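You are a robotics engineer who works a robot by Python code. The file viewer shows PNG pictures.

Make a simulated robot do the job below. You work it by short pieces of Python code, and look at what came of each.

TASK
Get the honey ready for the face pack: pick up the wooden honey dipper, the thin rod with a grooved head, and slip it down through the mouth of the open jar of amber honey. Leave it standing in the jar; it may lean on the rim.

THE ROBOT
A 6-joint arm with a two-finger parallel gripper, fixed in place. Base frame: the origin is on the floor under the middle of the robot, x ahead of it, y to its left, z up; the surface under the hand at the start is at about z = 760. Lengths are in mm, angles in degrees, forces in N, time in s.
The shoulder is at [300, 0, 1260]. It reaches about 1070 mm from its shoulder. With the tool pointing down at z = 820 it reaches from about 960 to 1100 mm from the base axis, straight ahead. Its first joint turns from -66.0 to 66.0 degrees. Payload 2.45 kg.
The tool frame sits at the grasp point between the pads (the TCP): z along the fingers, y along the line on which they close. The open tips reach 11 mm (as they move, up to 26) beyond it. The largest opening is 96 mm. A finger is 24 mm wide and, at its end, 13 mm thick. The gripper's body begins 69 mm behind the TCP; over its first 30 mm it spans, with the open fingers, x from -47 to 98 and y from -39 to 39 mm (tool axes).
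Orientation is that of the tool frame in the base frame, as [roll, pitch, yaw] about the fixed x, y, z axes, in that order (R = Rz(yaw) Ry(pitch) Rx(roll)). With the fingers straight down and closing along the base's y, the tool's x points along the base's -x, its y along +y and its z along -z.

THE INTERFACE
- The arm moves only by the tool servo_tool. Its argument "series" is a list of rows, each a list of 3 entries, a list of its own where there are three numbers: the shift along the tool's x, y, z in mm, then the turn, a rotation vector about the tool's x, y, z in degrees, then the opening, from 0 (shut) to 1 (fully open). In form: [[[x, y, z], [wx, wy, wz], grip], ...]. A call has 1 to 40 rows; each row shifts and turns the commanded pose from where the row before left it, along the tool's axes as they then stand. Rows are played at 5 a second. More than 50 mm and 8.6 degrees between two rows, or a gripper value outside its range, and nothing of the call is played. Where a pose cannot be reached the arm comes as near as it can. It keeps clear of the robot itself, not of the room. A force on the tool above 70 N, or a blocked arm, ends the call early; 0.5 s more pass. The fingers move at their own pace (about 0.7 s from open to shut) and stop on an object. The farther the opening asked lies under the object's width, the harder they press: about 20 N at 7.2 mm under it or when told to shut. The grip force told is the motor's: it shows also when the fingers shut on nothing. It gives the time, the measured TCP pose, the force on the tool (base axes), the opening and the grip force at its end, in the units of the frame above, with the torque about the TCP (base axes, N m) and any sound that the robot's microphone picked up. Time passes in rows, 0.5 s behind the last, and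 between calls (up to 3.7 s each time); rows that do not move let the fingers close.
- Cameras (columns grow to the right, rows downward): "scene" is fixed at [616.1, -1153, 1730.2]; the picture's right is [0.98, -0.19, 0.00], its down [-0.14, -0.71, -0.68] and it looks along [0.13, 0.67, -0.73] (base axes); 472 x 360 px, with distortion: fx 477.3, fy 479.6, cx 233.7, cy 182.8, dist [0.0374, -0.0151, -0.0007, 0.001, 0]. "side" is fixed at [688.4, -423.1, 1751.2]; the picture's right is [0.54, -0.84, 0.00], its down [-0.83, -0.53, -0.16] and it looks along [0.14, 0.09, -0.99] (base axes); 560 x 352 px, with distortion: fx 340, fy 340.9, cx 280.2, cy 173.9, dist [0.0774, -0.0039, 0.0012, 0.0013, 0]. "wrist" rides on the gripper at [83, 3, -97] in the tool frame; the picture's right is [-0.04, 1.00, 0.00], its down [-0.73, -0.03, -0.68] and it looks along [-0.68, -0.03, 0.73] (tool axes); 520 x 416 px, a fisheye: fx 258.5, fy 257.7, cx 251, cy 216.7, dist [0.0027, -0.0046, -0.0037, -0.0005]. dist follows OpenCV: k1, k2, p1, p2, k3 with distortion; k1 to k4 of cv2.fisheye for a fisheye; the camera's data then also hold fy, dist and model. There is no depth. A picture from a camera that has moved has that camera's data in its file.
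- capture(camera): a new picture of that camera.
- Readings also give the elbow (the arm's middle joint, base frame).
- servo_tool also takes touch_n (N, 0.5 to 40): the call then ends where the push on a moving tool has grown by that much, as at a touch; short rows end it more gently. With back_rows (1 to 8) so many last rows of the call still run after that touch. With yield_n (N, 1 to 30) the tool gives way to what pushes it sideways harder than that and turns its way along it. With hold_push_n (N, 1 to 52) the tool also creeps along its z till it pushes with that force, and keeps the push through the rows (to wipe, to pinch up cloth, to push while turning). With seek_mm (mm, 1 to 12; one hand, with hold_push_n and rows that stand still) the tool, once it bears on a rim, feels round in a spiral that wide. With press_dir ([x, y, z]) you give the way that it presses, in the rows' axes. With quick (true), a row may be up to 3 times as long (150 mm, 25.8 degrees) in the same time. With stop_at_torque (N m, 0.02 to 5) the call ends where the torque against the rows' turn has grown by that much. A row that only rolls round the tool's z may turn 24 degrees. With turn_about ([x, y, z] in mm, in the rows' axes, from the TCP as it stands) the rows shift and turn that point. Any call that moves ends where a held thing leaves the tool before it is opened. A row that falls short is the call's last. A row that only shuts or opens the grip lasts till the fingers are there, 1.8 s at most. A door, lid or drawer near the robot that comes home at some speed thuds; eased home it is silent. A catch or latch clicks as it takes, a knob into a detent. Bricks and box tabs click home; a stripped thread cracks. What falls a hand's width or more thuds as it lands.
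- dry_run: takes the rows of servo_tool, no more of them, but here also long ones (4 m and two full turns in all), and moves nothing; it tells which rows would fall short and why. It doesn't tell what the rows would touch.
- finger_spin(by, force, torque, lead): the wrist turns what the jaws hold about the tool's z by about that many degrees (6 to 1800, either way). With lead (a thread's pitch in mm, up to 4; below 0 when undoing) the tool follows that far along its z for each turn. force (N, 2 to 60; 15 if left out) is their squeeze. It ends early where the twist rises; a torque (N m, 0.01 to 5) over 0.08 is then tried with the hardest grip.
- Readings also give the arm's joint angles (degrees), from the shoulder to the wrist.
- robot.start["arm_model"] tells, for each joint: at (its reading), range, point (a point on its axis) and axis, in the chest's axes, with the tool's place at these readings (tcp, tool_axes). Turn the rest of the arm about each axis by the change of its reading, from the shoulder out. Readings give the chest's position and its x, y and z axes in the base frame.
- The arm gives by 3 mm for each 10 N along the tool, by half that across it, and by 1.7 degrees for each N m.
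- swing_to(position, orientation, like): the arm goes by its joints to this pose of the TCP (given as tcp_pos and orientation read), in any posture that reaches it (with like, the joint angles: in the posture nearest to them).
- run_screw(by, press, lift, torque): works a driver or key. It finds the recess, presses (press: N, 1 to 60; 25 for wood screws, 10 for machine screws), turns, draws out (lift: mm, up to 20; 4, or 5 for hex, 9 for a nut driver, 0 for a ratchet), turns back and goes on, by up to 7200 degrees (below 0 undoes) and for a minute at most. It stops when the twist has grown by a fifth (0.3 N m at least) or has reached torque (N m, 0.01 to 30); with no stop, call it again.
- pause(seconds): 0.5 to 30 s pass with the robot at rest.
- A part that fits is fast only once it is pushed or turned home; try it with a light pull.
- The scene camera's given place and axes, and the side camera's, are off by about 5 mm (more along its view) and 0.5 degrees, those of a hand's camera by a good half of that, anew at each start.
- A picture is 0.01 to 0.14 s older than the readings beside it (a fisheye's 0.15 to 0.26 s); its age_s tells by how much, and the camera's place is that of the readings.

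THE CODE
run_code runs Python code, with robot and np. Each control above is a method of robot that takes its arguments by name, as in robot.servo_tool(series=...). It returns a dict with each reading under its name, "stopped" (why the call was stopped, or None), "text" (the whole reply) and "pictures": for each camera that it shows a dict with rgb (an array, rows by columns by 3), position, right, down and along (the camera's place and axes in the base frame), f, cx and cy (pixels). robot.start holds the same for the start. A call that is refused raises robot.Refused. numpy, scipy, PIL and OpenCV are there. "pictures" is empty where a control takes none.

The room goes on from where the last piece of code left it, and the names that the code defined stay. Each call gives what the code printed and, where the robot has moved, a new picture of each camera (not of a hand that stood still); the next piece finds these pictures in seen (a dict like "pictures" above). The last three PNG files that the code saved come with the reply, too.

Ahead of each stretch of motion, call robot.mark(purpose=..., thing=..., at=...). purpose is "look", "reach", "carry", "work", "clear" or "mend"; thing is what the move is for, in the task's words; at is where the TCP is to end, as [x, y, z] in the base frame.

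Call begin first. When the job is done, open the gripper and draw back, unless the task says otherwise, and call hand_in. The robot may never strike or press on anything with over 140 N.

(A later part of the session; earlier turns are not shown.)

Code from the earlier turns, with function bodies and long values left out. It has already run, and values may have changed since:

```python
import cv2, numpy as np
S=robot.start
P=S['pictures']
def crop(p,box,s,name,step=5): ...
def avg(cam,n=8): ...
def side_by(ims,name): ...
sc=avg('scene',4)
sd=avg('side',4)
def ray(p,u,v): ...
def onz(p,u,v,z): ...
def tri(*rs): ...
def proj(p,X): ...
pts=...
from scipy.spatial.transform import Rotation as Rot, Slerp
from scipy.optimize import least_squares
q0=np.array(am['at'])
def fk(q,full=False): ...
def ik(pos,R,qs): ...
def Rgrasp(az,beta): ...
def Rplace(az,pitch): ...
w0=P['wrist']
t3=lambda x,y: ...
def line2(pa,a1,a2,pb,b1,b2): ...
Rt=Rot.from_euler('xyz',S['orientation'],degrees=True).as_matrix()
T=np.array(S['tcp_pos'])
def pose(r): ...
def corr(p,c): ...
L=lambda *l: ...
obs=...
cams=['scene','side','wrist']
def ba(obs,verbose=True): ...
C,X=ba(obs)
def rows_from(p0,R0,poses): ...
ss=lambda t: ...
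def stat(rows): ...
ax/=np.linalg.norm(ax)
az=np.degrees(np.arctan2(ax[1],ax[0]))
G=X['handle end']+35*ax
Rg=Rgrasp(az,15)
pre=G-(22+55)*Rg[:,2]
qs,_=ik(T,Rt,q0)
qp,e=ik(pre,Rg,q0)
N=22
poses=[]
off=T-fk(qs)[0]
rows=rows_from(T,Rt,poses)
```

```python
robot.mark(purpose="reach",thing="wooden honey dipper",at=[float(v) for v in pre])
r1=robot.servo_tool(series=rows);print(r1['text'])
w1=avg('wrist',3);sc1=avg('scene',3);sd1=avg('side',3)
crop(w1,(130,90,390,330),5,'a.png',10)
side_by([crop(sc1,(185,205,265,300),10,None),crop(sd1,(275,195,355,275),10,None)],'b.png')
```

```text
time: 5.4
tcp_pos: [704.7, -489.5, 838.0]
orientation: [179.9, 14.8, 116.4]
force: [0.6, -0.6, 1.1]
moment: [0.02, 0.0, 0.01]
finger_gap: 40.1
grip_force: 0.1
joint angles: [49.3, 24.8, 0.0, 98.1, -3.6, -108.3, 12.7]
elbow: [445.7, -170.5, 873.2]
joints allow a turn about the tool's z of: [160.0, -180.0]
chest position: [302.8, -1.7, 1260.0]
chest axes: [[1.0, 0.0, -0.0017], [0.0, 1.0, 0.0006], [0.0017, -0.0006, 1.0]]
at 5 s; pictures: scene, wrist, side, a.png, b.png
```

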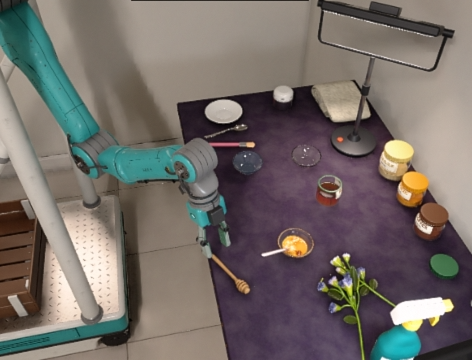

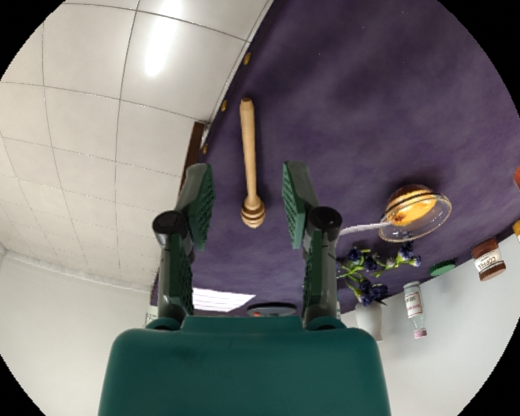

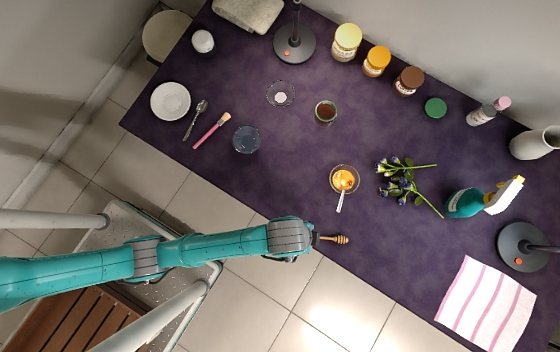

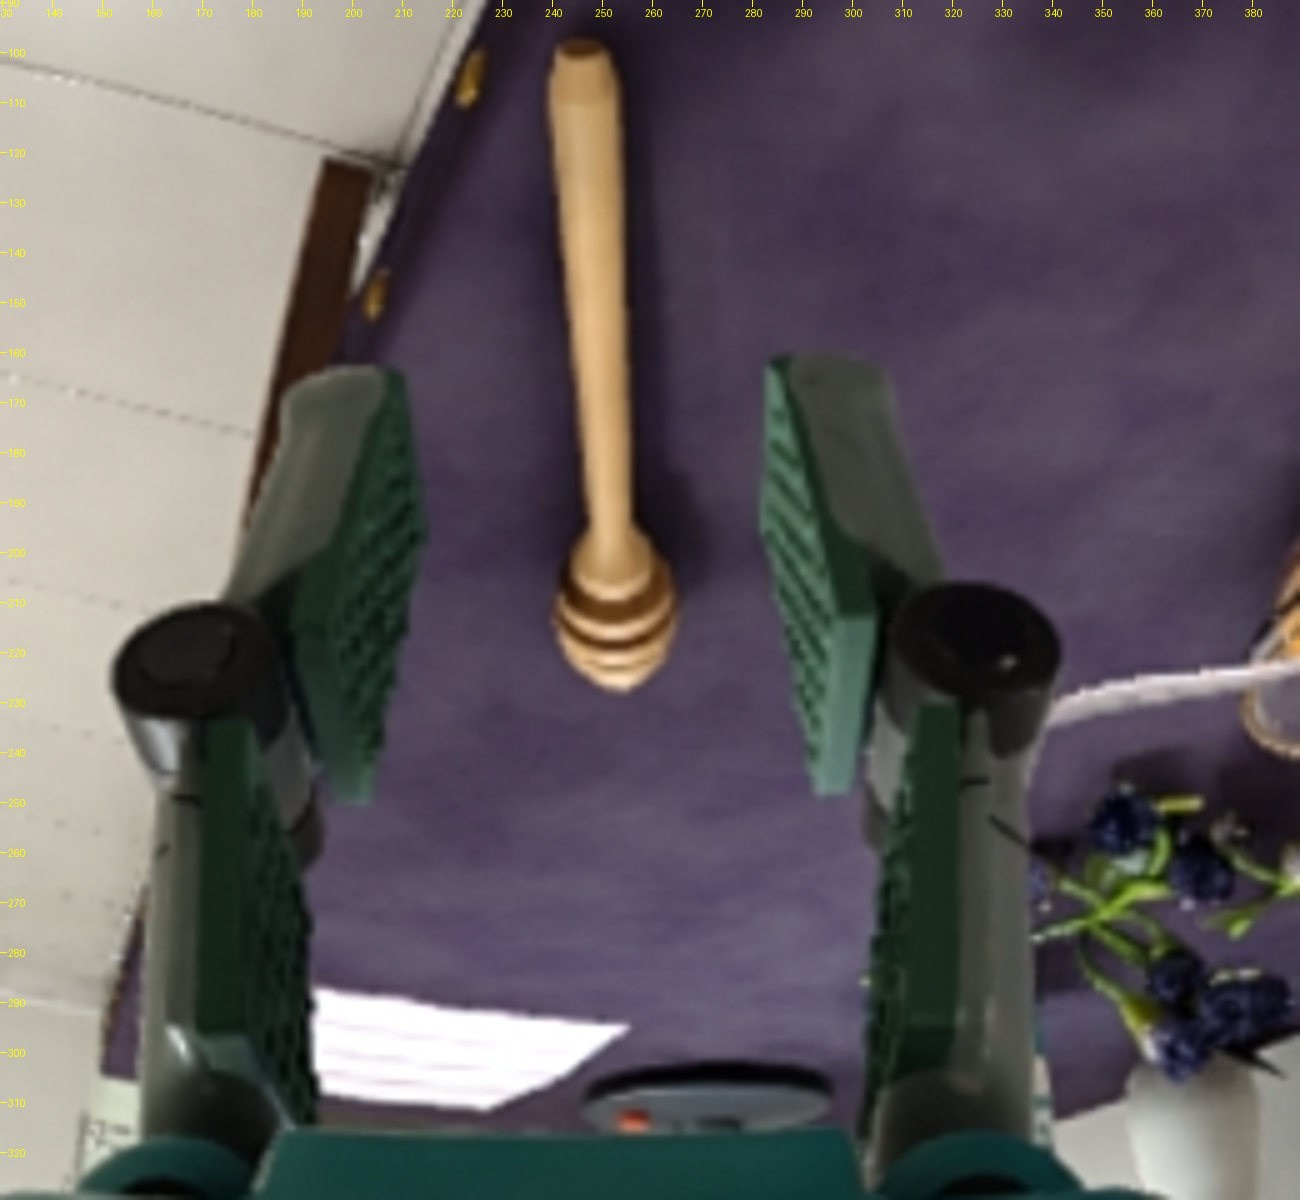

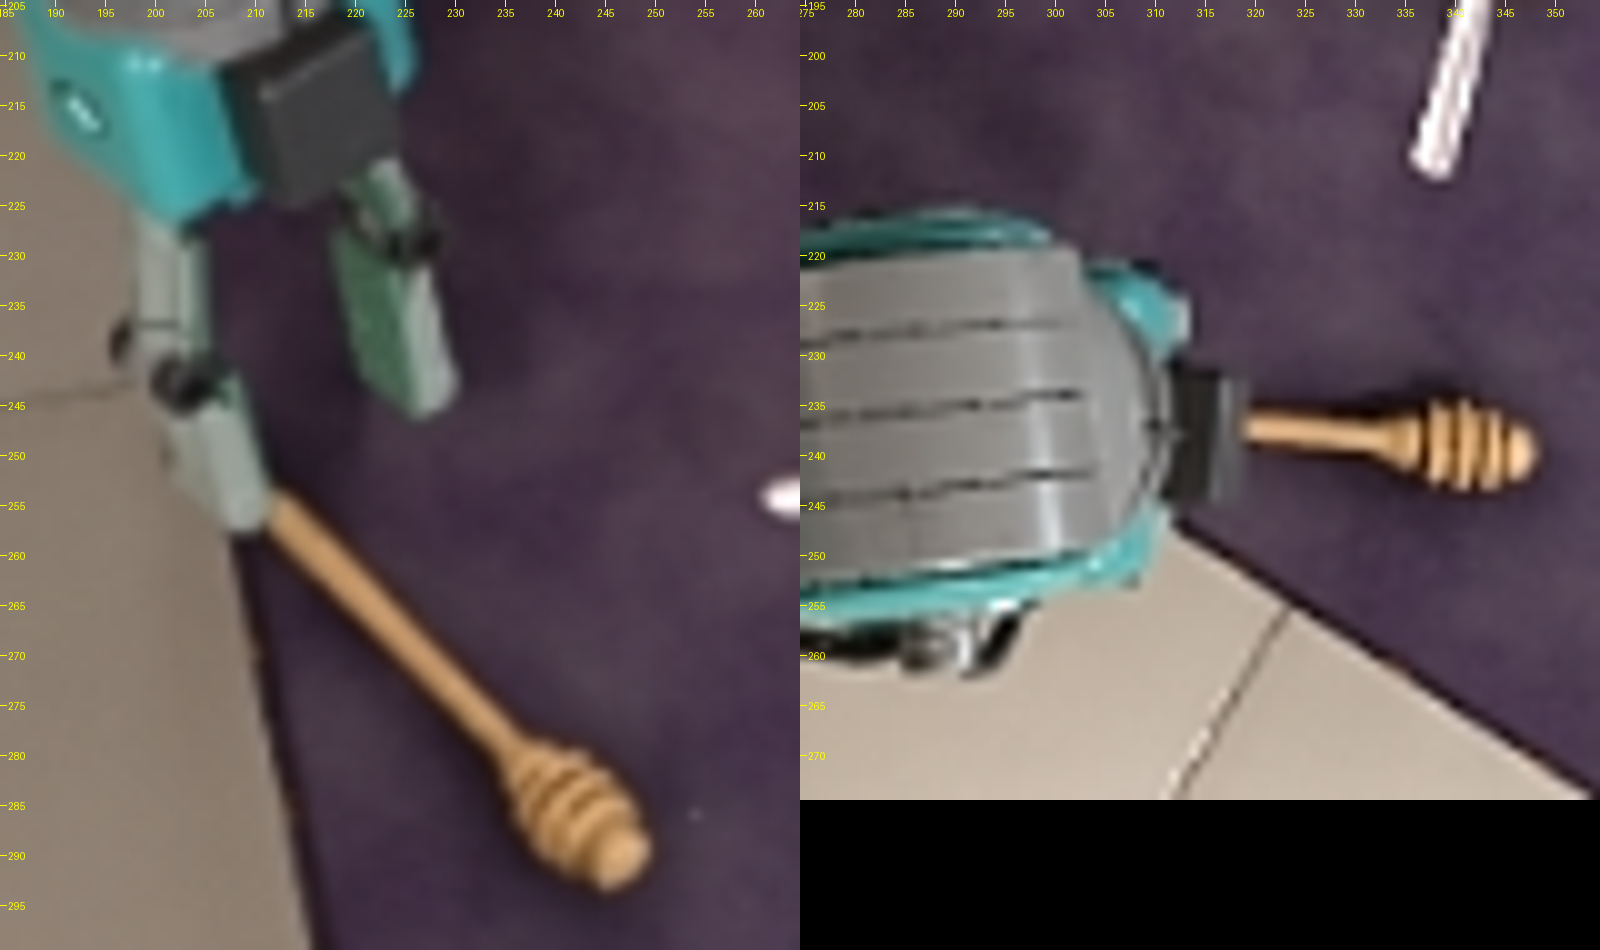

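```python
T1,R1=pose(r1);L1=lambda *l:T1+R1@np.array(l,float)
wc=corr(w1,C['wrist']);scc=corr(sc,C['scene'])
for l in ([12,-20,24.5],[-12,-20,24.5],[12,20,24.5],[-12,20,24.5],[-12,33,24.5],[-12,-33,24.5],[12,-33,24.5]):
    print(l,proj(wc,L1(*l)),proj(scc,L1(*l)))
for k in ['handle end','neck','head mid','head tip','bowl','lid','rim','spoon in bowl']:print(k,proj(wc,X[k]))
crop(w1,(360,150,520,300),7,'a.png',10)
side_by([crop(sc,(270,220,322,265),14,None),crop(sd,(320,155,370,200),14,None)],'b.png')
side_by([crop(sc,(420,245,470,290),14,None),crop(sd,(410,85,460,130),14,None)],'c.png')
```

```text
[12, -20, 24.5] [[208.1  167.77]] [[206.41 249.59]]
[-12, -20, 24.5] [[213.54 201.25]] [[212.17 254.53]]
[12, 20, 24.5] [[281.25 165.31]] [[220.05 241.  ]]
[-12, 20, 24.5] [[279.82 199.37]] [[225.94 245.74]]
[-12, 33, 24.5] [[301.15 198.91]] [[230.32 242.94]]
[-12, -33, 24.5] [[192.78 201.99]] [[207.61 257.44]]
[12, -33, 24.5] [[185.38 169.07]] [[201.88 252.43]]
handle end [[244.35  99.16]]
neck [[249.58 196.35]]
head mid [[252.38 212.59]]
head tip [[251.98 226.47]]
bowl [[414.73 221.34]]
lid [[442.44 269.15]]
rim [[546.55 202.48]]
spoon in bowl [[336.56 231.19]]
at 5 s; pictures: a.png, b.png, c.png
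```

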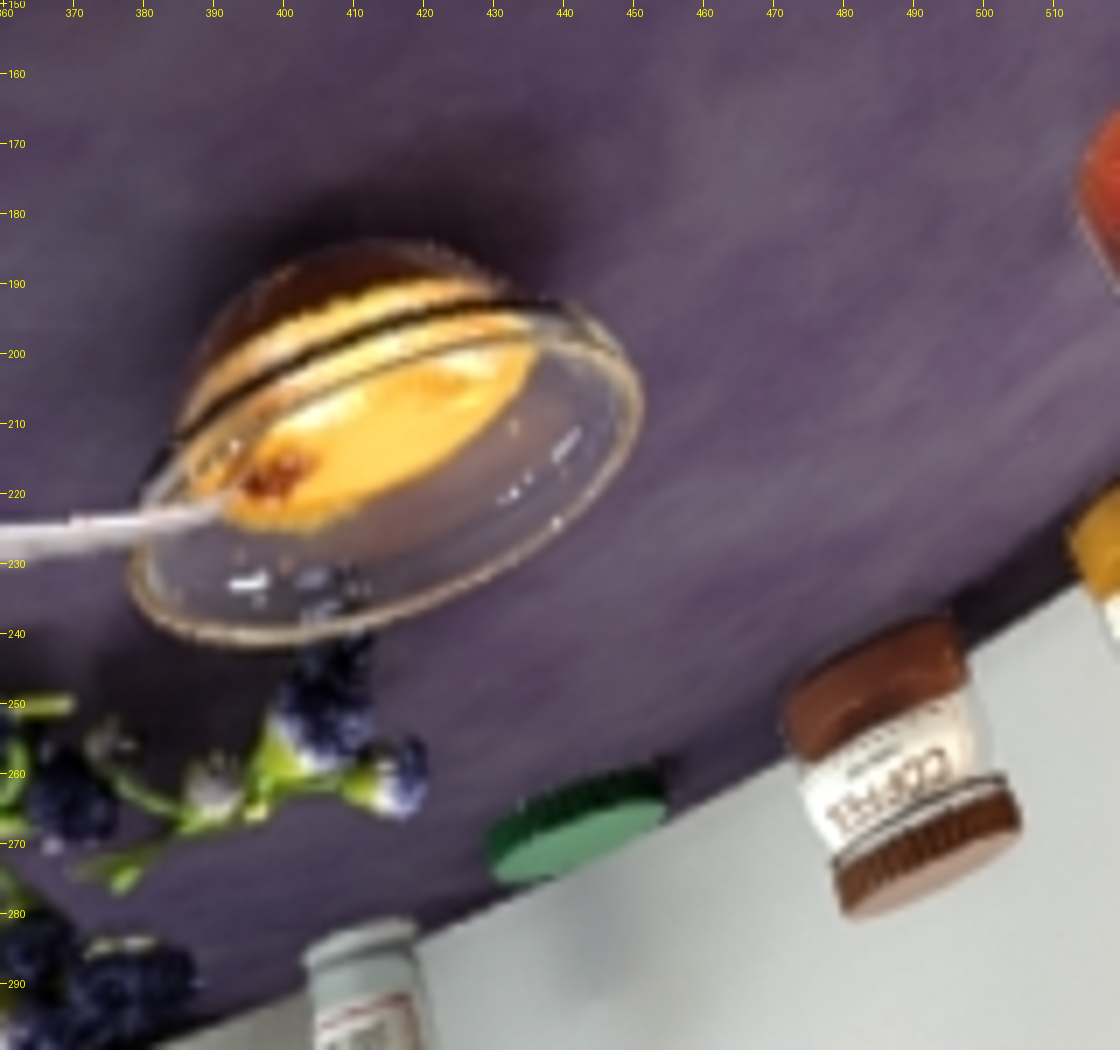

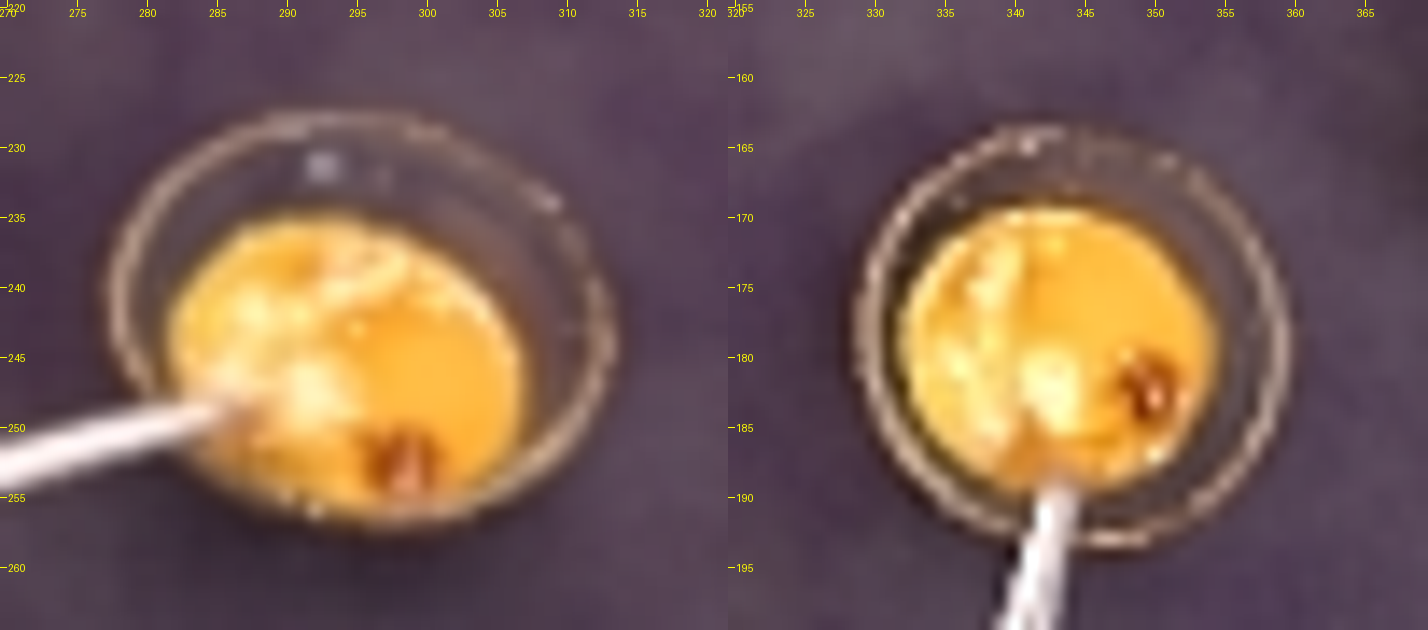

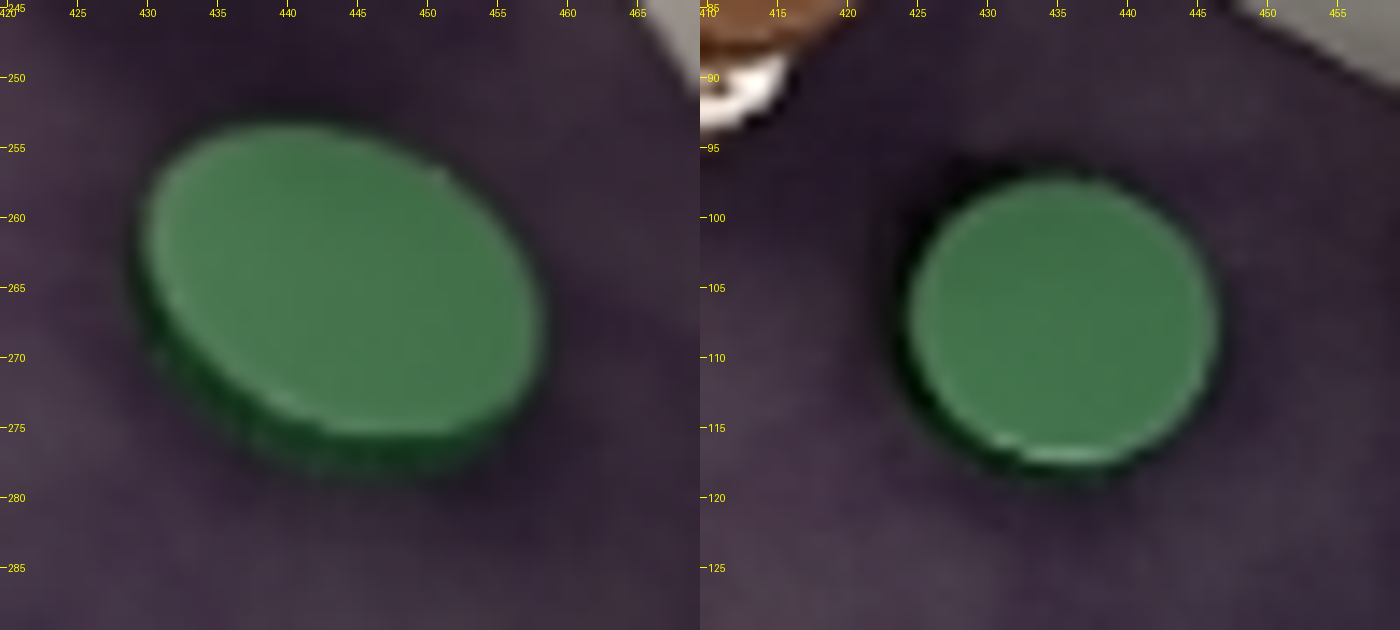

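```python
pts['bowl']=((295.3,242.2),(344.1,178.6));pts['lid']=((444,264.4),(435.4,107.3));pts['drop']=((298.3,252.8),(349.6,182.6))
pts['handle end']=((210.9,254.4),(298.3,235.0))
obs=[]
for k,(a,b) in pts.items():
    obs+= [('scene',sc,k,a,.6),('side',sd,k,b,.6)]
for k,w in {'bowl2':t3(112,466),'yellow lid':t3(184,915),'orange lid':t3(83,871)}.items(): obs.append(('wrist',w0,k,w,1.2))
obs+=[('scene',sc,L(0,48,11),(282.6,75.9),.6),('scene',sc,L(0,-61,11),(292.7,96.1),.7),
('side',sd,L(0,-61,11),(228.9,48.9),.6),('side',sd,L(12,48,11),(193,32.6),.8),
('wrist',w0,L(12,-48,11),t3(467,546),2.),('wrist',w0,L(-12,-48,11),t3(498,645),2.),('wrist',w0,L(12,48,11),t3(1020,530),2.),('wrist',w0,L(-12,48,11),t3(999,630),2.)]
zt=25.5
obs+=[('wrist',w1,L1(12,-20,zt),(210.5,163.7),1.5),('wrist',w1,L1(-12,-20,zt),(215,196.5),1.5),('wrist',w1,L1(12,20,zt),(283,161.2),1.5),('wrist',w1,L1(-12,20,zt),(281.5,195),1.5),
('scene',sc,L1(12,20,zt),(220.4,241.8),.6),('scene',sc,L1(-12,20,zt),(226,246.5),.6),('scene',sc,L1(-12,-33,zt),(207.9,258),.7),
('wrist',w1,'handle end',(245.6,99.2),.8),('wrist',w1,'neck',(251.8,196.5),2),('wrist',w1,'head mid',(252.8,212.5),1.2),
('wrist',w1,'lid',(442.1,269.4),.7),('wrist',w1,'drop',(399,217.6),1.),('wrist',w1,'bowl',(415,221),1.5)]
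C,X=ba(obs)
wc=corr(w1,C['wrist'])
for nm,(a,b) in {'handle':((239.3,111),(253.7,110)),'mid':((243.8,150),(255.5,150)),'head':((240.3,212.5),(265,211.5))}.items():
    o,d1=ray(wc,*a);_,d2=ray(wc,*b);dm=(d1+d2)/np.linalg.norm(d1+d2)
    u=X['head mid']-X['handle end'];u/=np.linalg.norm(u)
    x,e=tri((o,dm),(X['handle end'],u));print(nm,x,e,'dia',np.linalg.norm(d1-d2)*np.linalg.norm(x-o))
print(u,np.degrees(np.arctan2(u[1],u[0])),np.degrees(np.arcsin(u[2])))
```

```text
{'scene': array([-0.03, -0.19,  1.86,  0.39,  0.19,  0.43]), 'side': array([-1.58, -0.27, -2.13, -0.24, -0.09,  0.33]), 'wrist': array([ 2.1 , -1.95, -0.98, -0.08,  0.15, -0.22])} rms 0.4117121202978395
bowl [ 900.66 -500.44  791.26] [1.41 1.22 1.76]
bowl2 [1020.77 -208.77  788.43] [1.28 1.41 1.74]
bowl3 [ 850.66 -199.13  786.85] [1.58 2.64 4.15]
brush end [747.45 -77.71 765.08] [1.54 3.33 4.85]
drop [ 903.52 -520.48  774.93] [1.4  1.14 1.56]
handle end [ 697.29 -474.06  763.05] [0.68 0.97 1.66]
head mid [ 751.67 -580.54  772.48] [1.04 1.29 1.46]
head tip [ 759.05 -597.51  777.75] [1.34 1.66 3.22]
lampbtn [1142.25 -156.44  781.94] [2.61 2.96 4.5 ]
lid [1230.5  -619.9   771.54] [2.35 1.51 2.47]
neck [ 739.23 -558.27  771.87] [1.14 1.34 1.84]
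orange lid [1249.82 -399.64  829.57] [2.01 1.7  2.45]
rim [1035.97 -353.52  817.07] [1.95 2.09 3.62]
spoon end [750.83 -37.03 758.84] [1.59 3.6  5.1 ]
spoon in bowl [ 808.24 -530.81  806.94] [1.36 1.69 3.2 ]
spray nozzle [1066.96 -810.88  978.21] [2.11 1.56 2.59]
yellow lid [1249.84 -293.45  844.95] [1.88 1.65 2.24]
handle [ 701.3  -481.76  763.73] [0.07823161850629719, 0.07823161850626656] dia 9.551299760037864
mid [ 717.07 -512.18  766.43] [0.2799273688626341, 0.27992736886234865] dia 8.739447590540225
head [ 751.11 -579.77  772.42] [0.15165246488561485, 0.15165246488552392] dia 23.85921023947347
[ 0.45 -0.89  0.08] -62.94554602196182 4.510883269086703
at 5 s; pictures: none, as the robot has not moved
```

```python
G=X['handle end']+35*u; G[2]=766.1
Rg=Rgrasp(-63.0,10)
Tg=G-22.2*Rg[:,2];print(G,Tg,'corner z',(Tg+Rg@[12,0,26])[2])
def seg(p0,R0,p1,R1_,g0,g1,N,ease=ss):
    sl=Slerp([0,1],Rot.from_matrix([R0,R1_]))
    return [(p0+(p1-p0)*ease(i/N),sl(float(ease(i/N))).as_matrix(),g0+(g1-g0)*ease(i/N)) for i in range(1,N+1)]
rows=rows_from(T1,R1,seg(T1,R1,Tg,Rg,.42,.42,8));stat(rows)
robot.mark(purpose="reach",thing="wooden honey dipper",at=[float(v) for v in Tg])
r2=robot.servo_tool(series=rows);print(r2['text'])
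w2=avg('wrist',3);sc2=avg('scene',3)
crop(w2,(130,80,390,320),5,'a.png',10)
crop(sc2,(185,225,265,305),12,'b.png')
```

```text
[ 713.16 -505.13  766.1 ] [ 711.41 -501.7   787.96] corner z 760.2739524065505
rows 8 max 9.535276658096285 0.8878045478461017
time: 7.3
tcp_pos: [710.6, -501.0, 789.5]
orientation: [179.9, 10.0, 117.0]
force: [0.6, 0.1, -0.3]
moment: [-0.01, 0.02, 0.03]
finger_gap: 40.1
grip_force: 0.2
joint angles: [50.0, 26.2, 0.0, 88.8, -2.2, -105.1, 12.2]
elbow: [451.6, -179.5, 880.2]
joints allow a turn about the tool's z of: [160.0, -180.0]
chest position: [302.8, -1.7, 1260.0]
chest axes: [[1.0, 0.0, -0.0018], [0.0, 1.0, 0.0007], [0.0018, -0.0007, 1.0]]
at 7 s; pictures: scene, wrist, side, a.png, b.png
```

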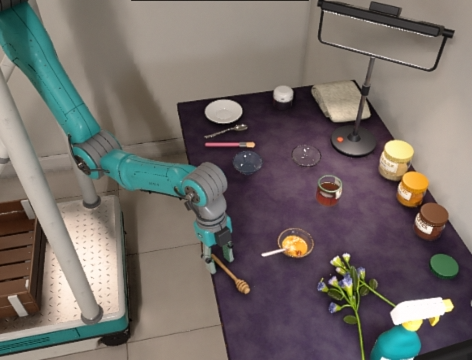

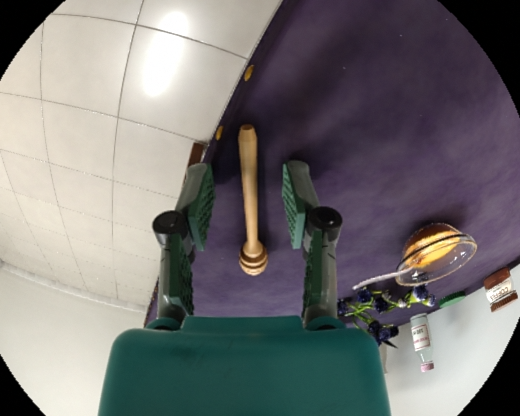

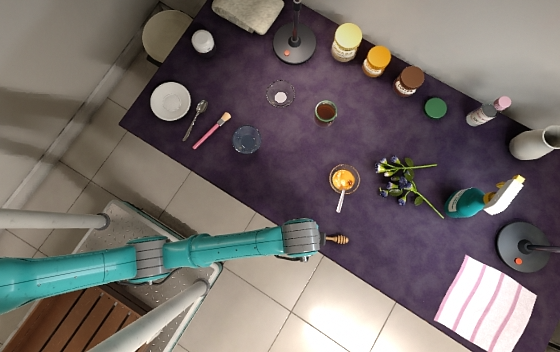

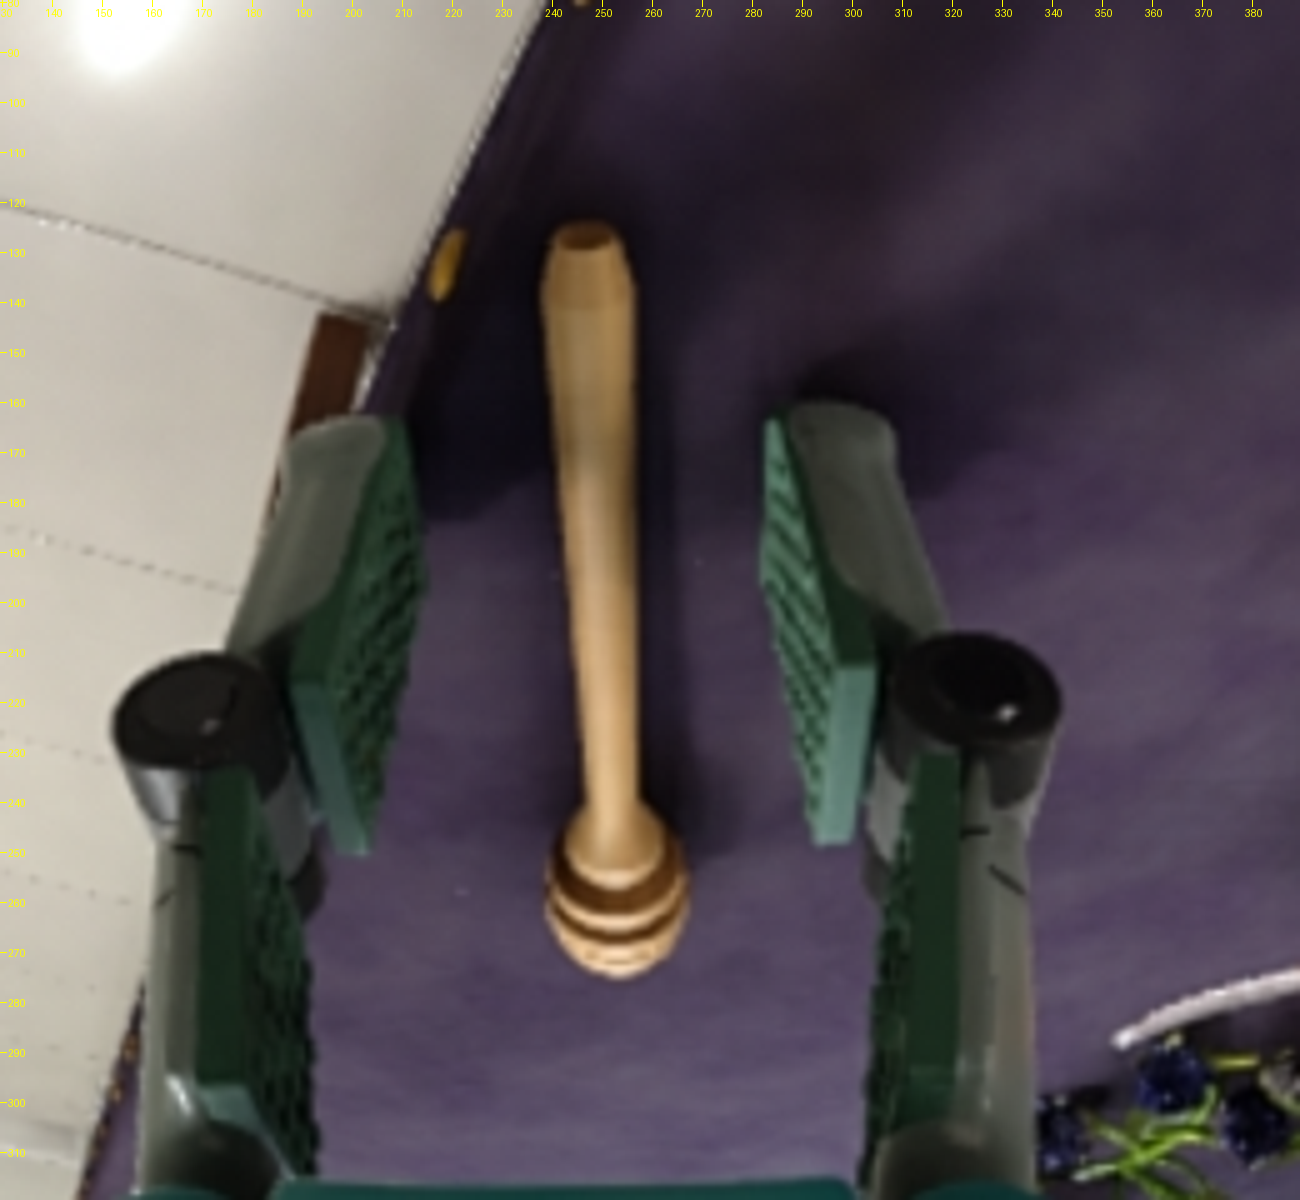

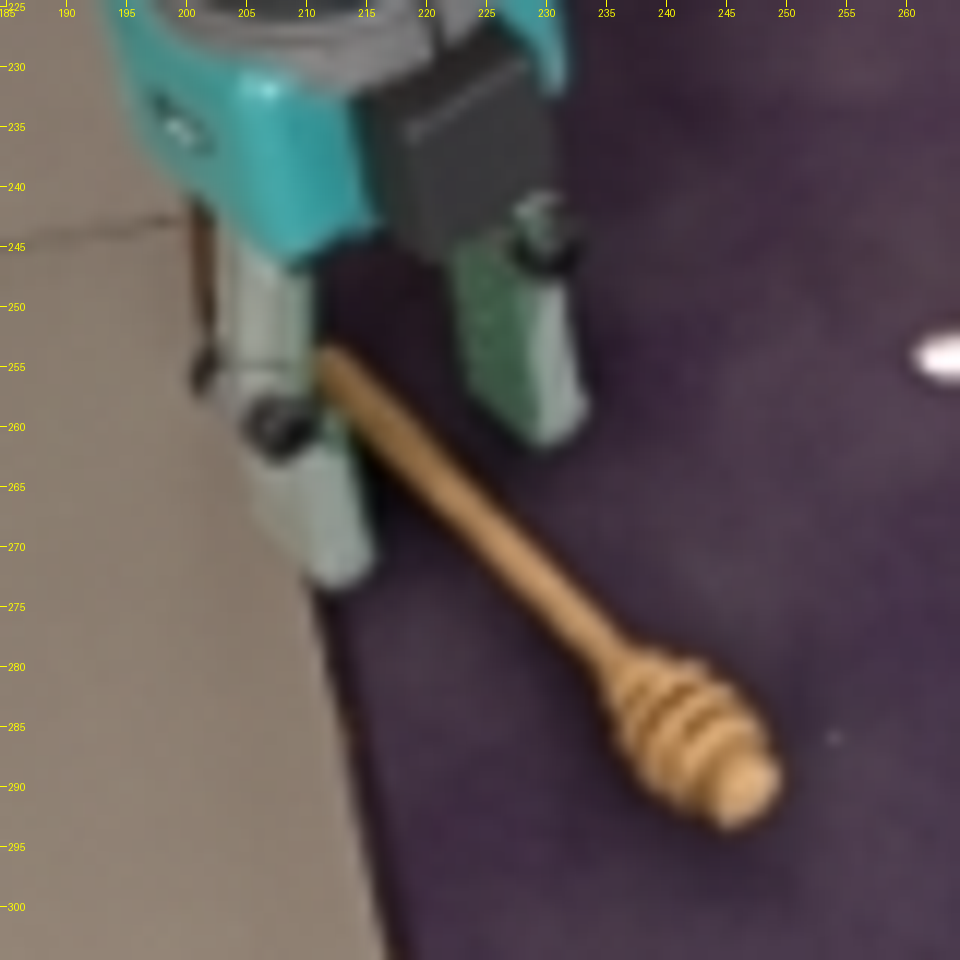

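```python
T2,R2=pose(r2)
obs+=[('wrist',w2,'handle end',(246.3,126.6),.7),('wrist',w2,'neck',(252,243),2),('wrist',w2,'head mid',(252.9,259.3),1.2),('wrist',w2,'spoon in bowl',(353,287.8),1.5)]
C,X=ba(obs)
for k in ('handle end','neck','head mid','head tip'):print(k,R2.T@(X[k]-T2))
```

```text
{'scene': array([-0.2 ,  0.54,  2.22,  0.41,  0.19,  0.42]), 'side': array([-1.62, -0.35, -1.41, -0.24, -0.1 ,  0.34]), 'wrist': array([ 2.08, -1.19, -1.76,  0.18,  0.17, -0.24])} rms 0.4817729448641409
bowl [ 900.7  -500.08  790.94] [1.41 1.2  1.76]
bowl2 [1020.36 -208.97  788.82] [1.26 1.4  1.73]
bowl3 [ 850.7  -198.77  786.35] [1.57 2.63 4.14]
brush end [747.51 -77.33 764.61] [1.53 3.32 4.84]
drop [ 903.61 -520.06  774.57] [1.39 1.12 1.56]
handle end [ 697.34 -473.44  761.44] [0.57 0.93 1.55]
head mid [ 751.53 -580.12  770.69] [0.9  1.23 1.16]
head tip [ 759.06 -597.11  776.86] [1.32 1.62 3.18]
lampbtn [1142.2  -156.23  781.65] [2.61 2.96 4.5 ]
lid [1230.85 -619.38  770.42] [2.35 1.47 2.43]
neck [ 739.4  -557.65  770.3 ] [1.   1.25 1.41]
orange lid [1249.66 -399.48  829.23] [2.01 1.67 2.43]
rim [1035.99 -353.19  816.53] [1.95 2.07 3.6 ]
spoon end [750.89 -36.66 758.42] [1.58 3.6  5.09]
spoon in bowl [ 808.   -530.77  806.45] [1.17 1.12 1.28]
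spray nozzle [1067.05 -810.64  977.29] [2.1  1.51 2.54]
yellow lid [1249.67 -293.33  844.66] [1.87 1.63 2.23]
handle end [34.98  0.66 22.33]
neck [-59.25  -0.11  29.94]
head mid [-84.45   0.49  33.99]
head tip [-103.81   -0.51   31.14]
at 7 s; pictures: none, as the robot has not moved
```

```python
Tg=T2+[0,0,-3.5]
robot.mark(purpose="reach",thing="wooden honey dipper",at=[float(v) for v in Tg])
rows=rows_from(T2,R2,seg(T2,R2,Tg,R2,.42,.26,3,lambda t:t))
r3=robot.servo_tool(series=rows,touch_n=2.5);print(r3['text'])
if r3['force'][2]<4:
    r4=robot.servo_tool(series=[[[0,0,0],[0,0,0],0.0]]);print(r4['text'])
w4=avg('wrist',3);sc4=avg('scene',3)
crop(w4,(130,80,390,320),5,'a.png',10)
crop(sc4,(185,225,265,305),12,'b.png')
```

```text
time: 8.4
tcp_pos: [710.3, -501.1, 789.0]
orientation: [179.9, 9.9, 117.0]
force: [0.7, 0.2, 1.8]
moment: [-0.04, -0.02, 0.0]
finger_gap: 25.3
grip_force: 1.0
joint angles: [50.0, 26.3, 0.0, 88.6, -2.2, -105.1, 12.2]
elbow: [451.4, -183.3, 878.9]
joints allow a turn about the tool's z of: [160.0, -180.0]
chest position: [302.8, -1.6, 1260.0]
chest axes: [[1.0, 0.0, -0.0017], [0.0, 1.0, 0.0006], [0.0017, -0.0006, 1.0]]
stopped in row 3: the force on the tool changed by as much as was asked; the commanded pose now lies on the row's line, as far along as the tool got
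time: 9.2
tcp_pos: [712.3, -501.3, 788.2]
orientation: [-179.9, 10.5, 117.0]
force: [0.6, 0.5, 1.6]
mean force: [0.12, -0.01, 1.48]
moment: [0.05, 0.03, -0.01]
finger_gap: 8.1
grip_force: 20.0
joint angles: [49.9, 26.0, 0.0, 88.9, -2.3, -104.8, 12.3]
elbow: [450.7, -174.7, 877.5]
joints allow a turn about the tool's z of: [160.0, -180.0]
chest position: [302.8, -1.6, 1260.0]
chest axes: [[1.0, 0.0, -0.0017], [0.0, 1.0, 0.0006], [0.0017, -0.0006, 1.0]]
at 9 s; pictures: scene, wrist, side, a.png, b.png
```

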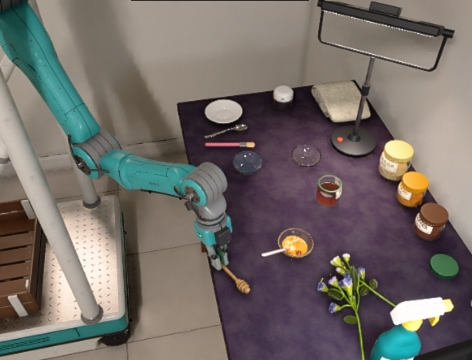

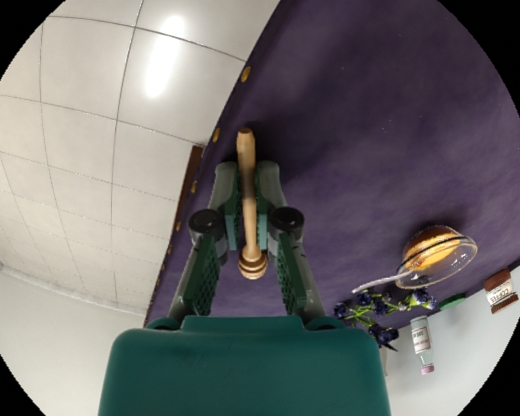

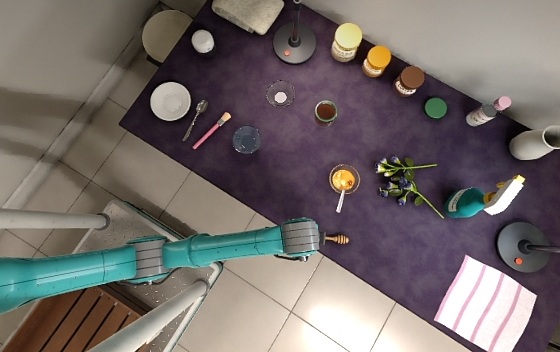

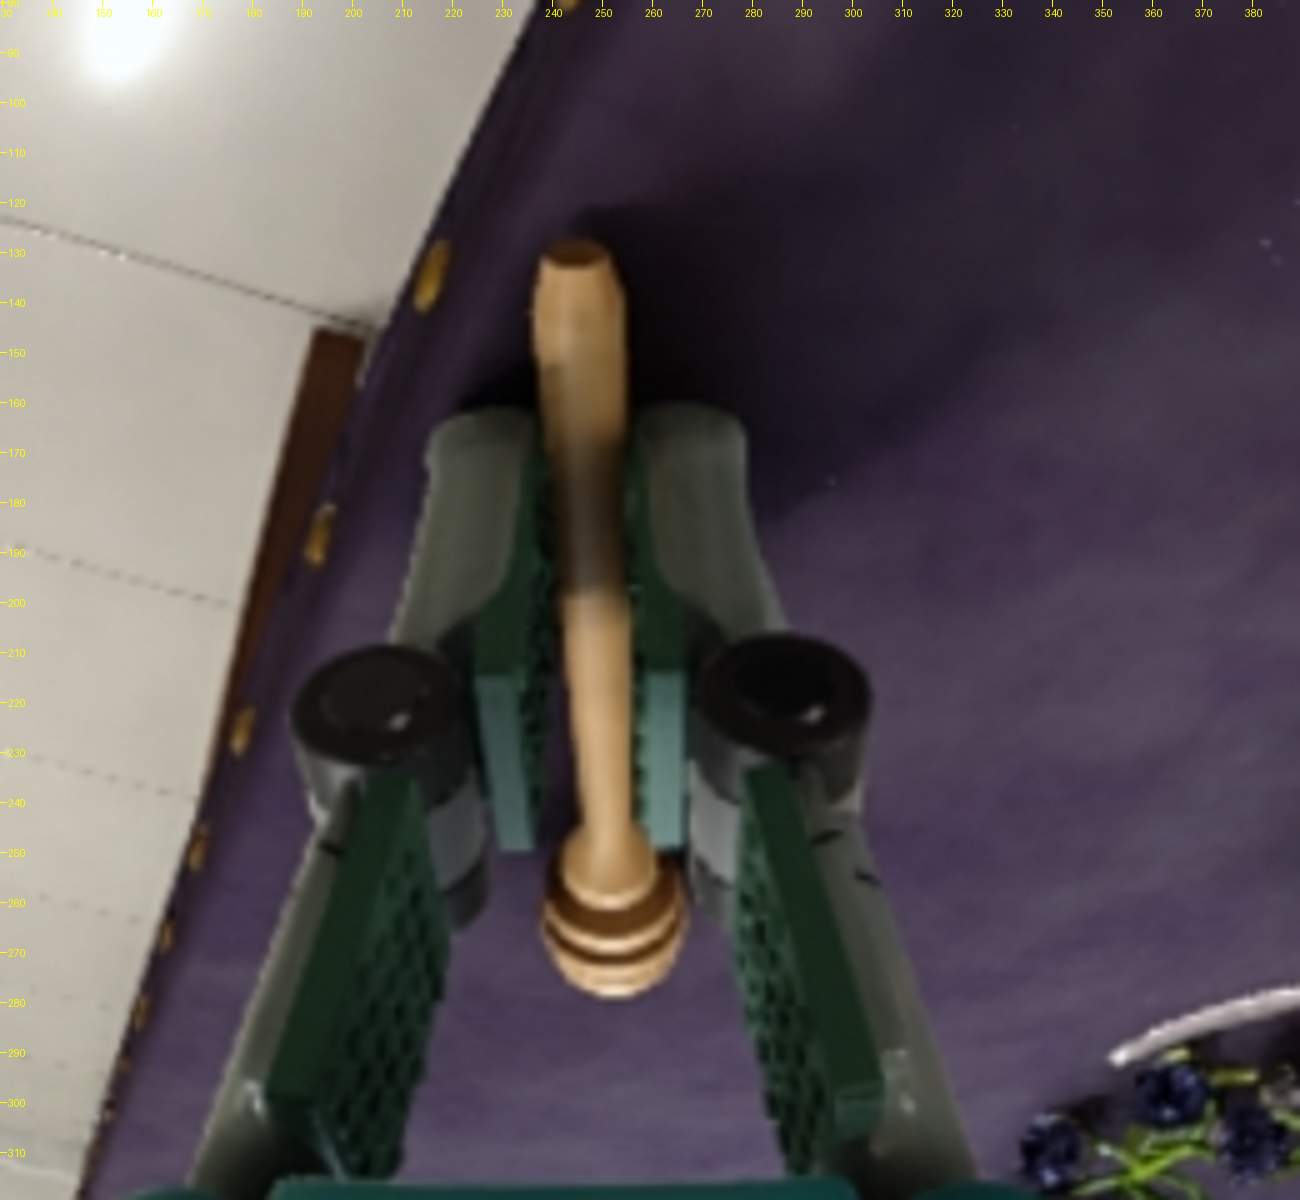

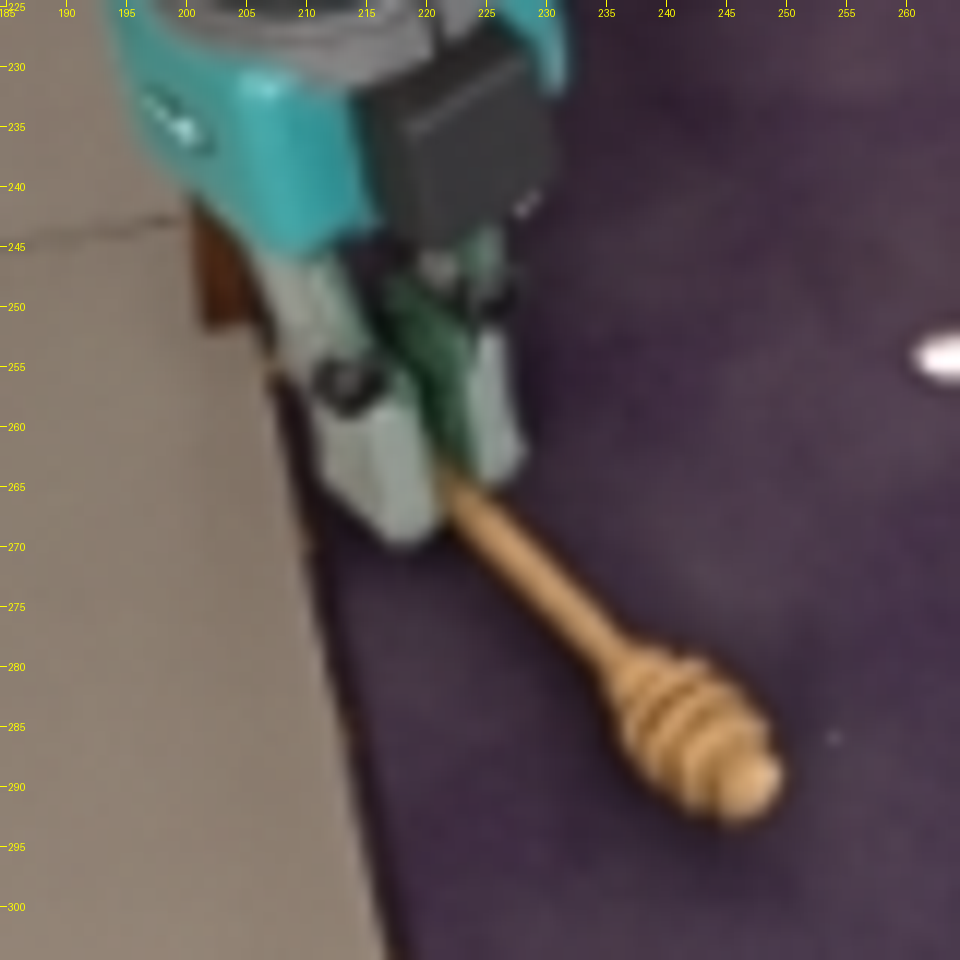

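```python
T4,R4=pose(r4)
tipL=np.array([-104,0,31.8]);headL=np.array([-84,0,29.8]);endL=np.array([34,0,17.9])
JAR=np.array([1036,-353.4,818.])
AZ=35;hz=np.array([np.cos(np.radians(AZ)),np.sin(np.radians(AZ)),0])
Rp=Rplace(AZ,20)
Th=JAR+[0,0,22]-3*hz-Rp@tipL
qa,_=ik(T4,R4,r4['joint angles']);qb,e=ik(Th,Rp,[41,44,0,60,67,-83,109]);print(Th,qb,e)
print('bottom',ik(Th+[0,0,-80]+8*hz,Rp,qb))
N=24;poses=[]
for i in range(1,N+1):
    t=i/N;s=ss((t-.06)/.94)
    p,R=fk(qa+(qb-qa)*s)
    p[2]=T4[2]+(Th[2]-T4[2])*ss(t/.72)**.9
    poses.append((p,R,0.))
q=qa
for p,R,g in poses:
    q,e=ik(p,R,q);J=fk(q,True)[2]
    print(p.round(),'tip',(p+R@tipL).round(),q.round(),round(e,1),'elb',J[3].round())
rows=rows_from(T4,R4,poses);stat(rows)
print(robot.dry_run(series=rows)['text'])
```

```text
[1038.2  -351.86  948.6 ] [ 39.66  44.98   0.    58.06  66.75 -80.51 107.72] 1.6193160425932005e-13
bottom (array([ 39.06,  45.05,   0.  ,  46.36,  68.92, -75.55,  96.94]), np.float64(3.4227691940616513e-13))
[ 712. -501.  791.] tip [ 761. -598.  778.] [  50.   26.    0.   89.   -3. -105.   12.] 0.0 elb [ 451. -179.  880.]
[ 713. -501.  796.] tip [ 762. -598.  784.] [  50.   27.    0.   89.   -2. -105.   13.] 0.0 elb [ 452. -180.  881.]
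[ 718. -500.  805.] tip [ 766. -597.  792.] [  50.   27.    0.   89.   -2. -106.   14.] 0.0 elb [ 455. -183.  884.]
[ 727. -498.  815.] tip [ 773. -596.  802.] [  49.   28.    0.   89.   -0. -107.   16.] 0.0 elb [ 460. -187.  887.]
[ 740. -495.  826.] tip [ 784. -594.  813.] [  49.   29.    0.   89.    2. -107.   19.] 0.0 elb [ 466. -191.  892.]
[ 756. -491.  839.] tip [ 796. -590.  824.] [  49.   30.    0.   89.    5. -108.   23.] 0.0 elb [ 472. -196.  898.]
[ 774. -485.  852.] tip [ 811. -586.  835.] [  48.   32.    0.   88.    8. -108.   28.] 0.0 elb [ 480. -202.  905.]
[ 795. -478.  866.] tip [ 827. -580.  845.] [  48.   33.    0.   87.   12. -108.   34.] 0.0 elb [ 488. -207.  912.]
[ 817. -470.  879.] tip [ 845. -572.  853.] [  47.   35.    0.   86.   16. -107.   40.] 0.0 elb [ 496. -211.  919.]
[ 840. -460.  892.] tip [ 863. -562.  860.] [  46.   36.    0.   85.   20. -106.   47.] 0.0 elb [ 504. -215.  926.]
[ 863. -450.  905.] tip [ 881. -549.  864.] [  46.   38.    0.   83.   25. -105.   54.] 0.0 elb [ 512. -219.  934.]
[ 886. -439.  916.] tip [ 900. -535.  867.] [  45.   39.    0.   81.   30. -103.   61.] 0.0 elb [ 519. -221.  940.]
[ 909. -427.  926.] tip [ 918. -518.  867.] [  44.   40.    0.   79.   34. -101.   68.] 0.0 elb [ 526. -223.  946.]
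[ 930. -416.  935.] tip [ 936. -500.  866.] [ 44.  41.   0.  77.  38. -99.  75.] 0.0 elb [ 533. -224.  952.]
[ 949. -405.  942.] tip [ 953. -480.  863.] [ 43.  42.   0.  75.  43. -96.  81.] 0.0 elb [ 538. -224.  956.]
[ 967. -394.  946.] tip [ 969. -460.  860.] [ 43.  42.   0.  73.  47. -93.  87.] 0.0 elb [ 543. -224.  960.]
[ 984. -385.  948.] tip [ 983. -440.  855.] [ 42.  43.   0.  70.  51. -91.  92.] 0.0 elb [ 547. -223.  963.]
[ 998. -376.  949.] tip [ 996. -420.  849.] [ 41.  43.   0.  67.  54. -88.  96.] 0.0 elb [ 551. -222.  965.]
[1010. -369.  949.] tip [1007. -402.  845.] [ 41.  44.   0.  65.  58. -86.  99.] 0.0 elb [ 555. -221.  967.]
[1020. -363.  949.] tip [1016. -386.  842.] [ 40.  44.   0.  63.  61. -84. 102.] 0.0 elb [ 558. -221.  970.]
[1028. -358.  949.] tip [1024. -373.  841.] [ 40.  44.   0.  61.  63. -82. 105.] 0.0 elb [ 560. -220.  972.]
[1033. -355.  949.] tip [1029. -363.  840.] [ 40.  45.   0.  59.  65. -81. 106.] 0.0 elb [ 563. -220.  974.]
[1037. -353.  949.] tip [1032. -357.  840.] [ 40.  45.   0.  58.  66. -81. 107.] 0.0 elb [ 564. -220.  975.]
[1038. -352.  949.] tip [1034. -355.  840.] [ 40.  45.   0.  58.  67. -81. 108.] 0.0 elb [ 564. -220.  975.]
rows 24 max 28.32542229779692 7.801102112896108
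every row is in reach
at 9 s; pictures: scene, wrist, side
```

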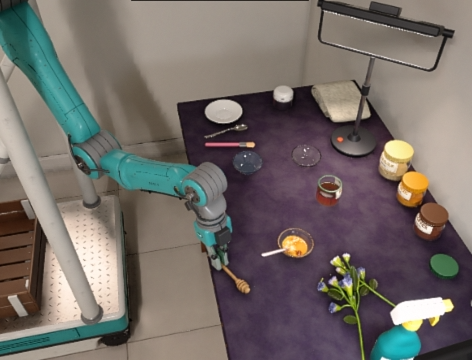

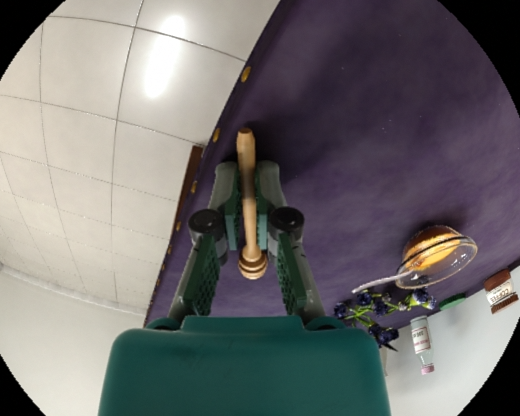

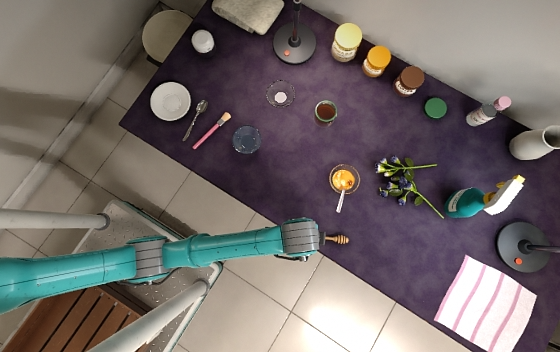

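```python
poses2=[(p+np.array([0,0,14*np.sin(np.pi*min(1,(i+1)/14))**1.3]),R,g) for i,(p,R,g) in enumerate(poses)]
rows=rows_from(T4,R4,poses2);stat(rows)
d=robot.dry_run(series=rows)['text'];print(d)
if 'every row' in d:
    robot.mark(purpose="carry",thing="wooden honey dipper",at=[float(v) for v in Th])
    r5=robot.servo_tool(series=rows);print(r5['text'])
    w5=avg('wrist',3);sc5=avg('scene',3);sd5=avg('side',3)
    crop(w5,(130,100,390,340),5,'a.png',10)
    side_by([crop(sc5,(290,115,370,215),10,None),crop(sd5,(290,65,370,145),10,None)],'b.png')
```

```text
rows 24 max 27.28622372706417 7.801102112896108
every row is in reach
time: 14.4
tcp_pos: [1038.2, -349.8, 947.2]
orientation: [-179.1, -70.0, 34.4]
force: [-0.3, -0.6, 0.6]
moment: [-0.03, 0.02, -0.01]
finger_gap: 8.1
grip_force: 19.9
joint angles: [39.7, 44.6, 0.0, 59.2, 66.9, -81.1, 108.5]
elbow: [562.4, -219.2, 973.5]
joints allow a turn about the tool's z of: [60.0, -280.0]
chest position: [303.1, -1.7, 1259.9]
chest axes: [[1.0, 0.0, -0.0019], [0.0, 1.0, 0.0006], [0.0019, -0.0006, 1.0]]
at 14 s; pictures: scene, wrist, side, a.png, b.png
```

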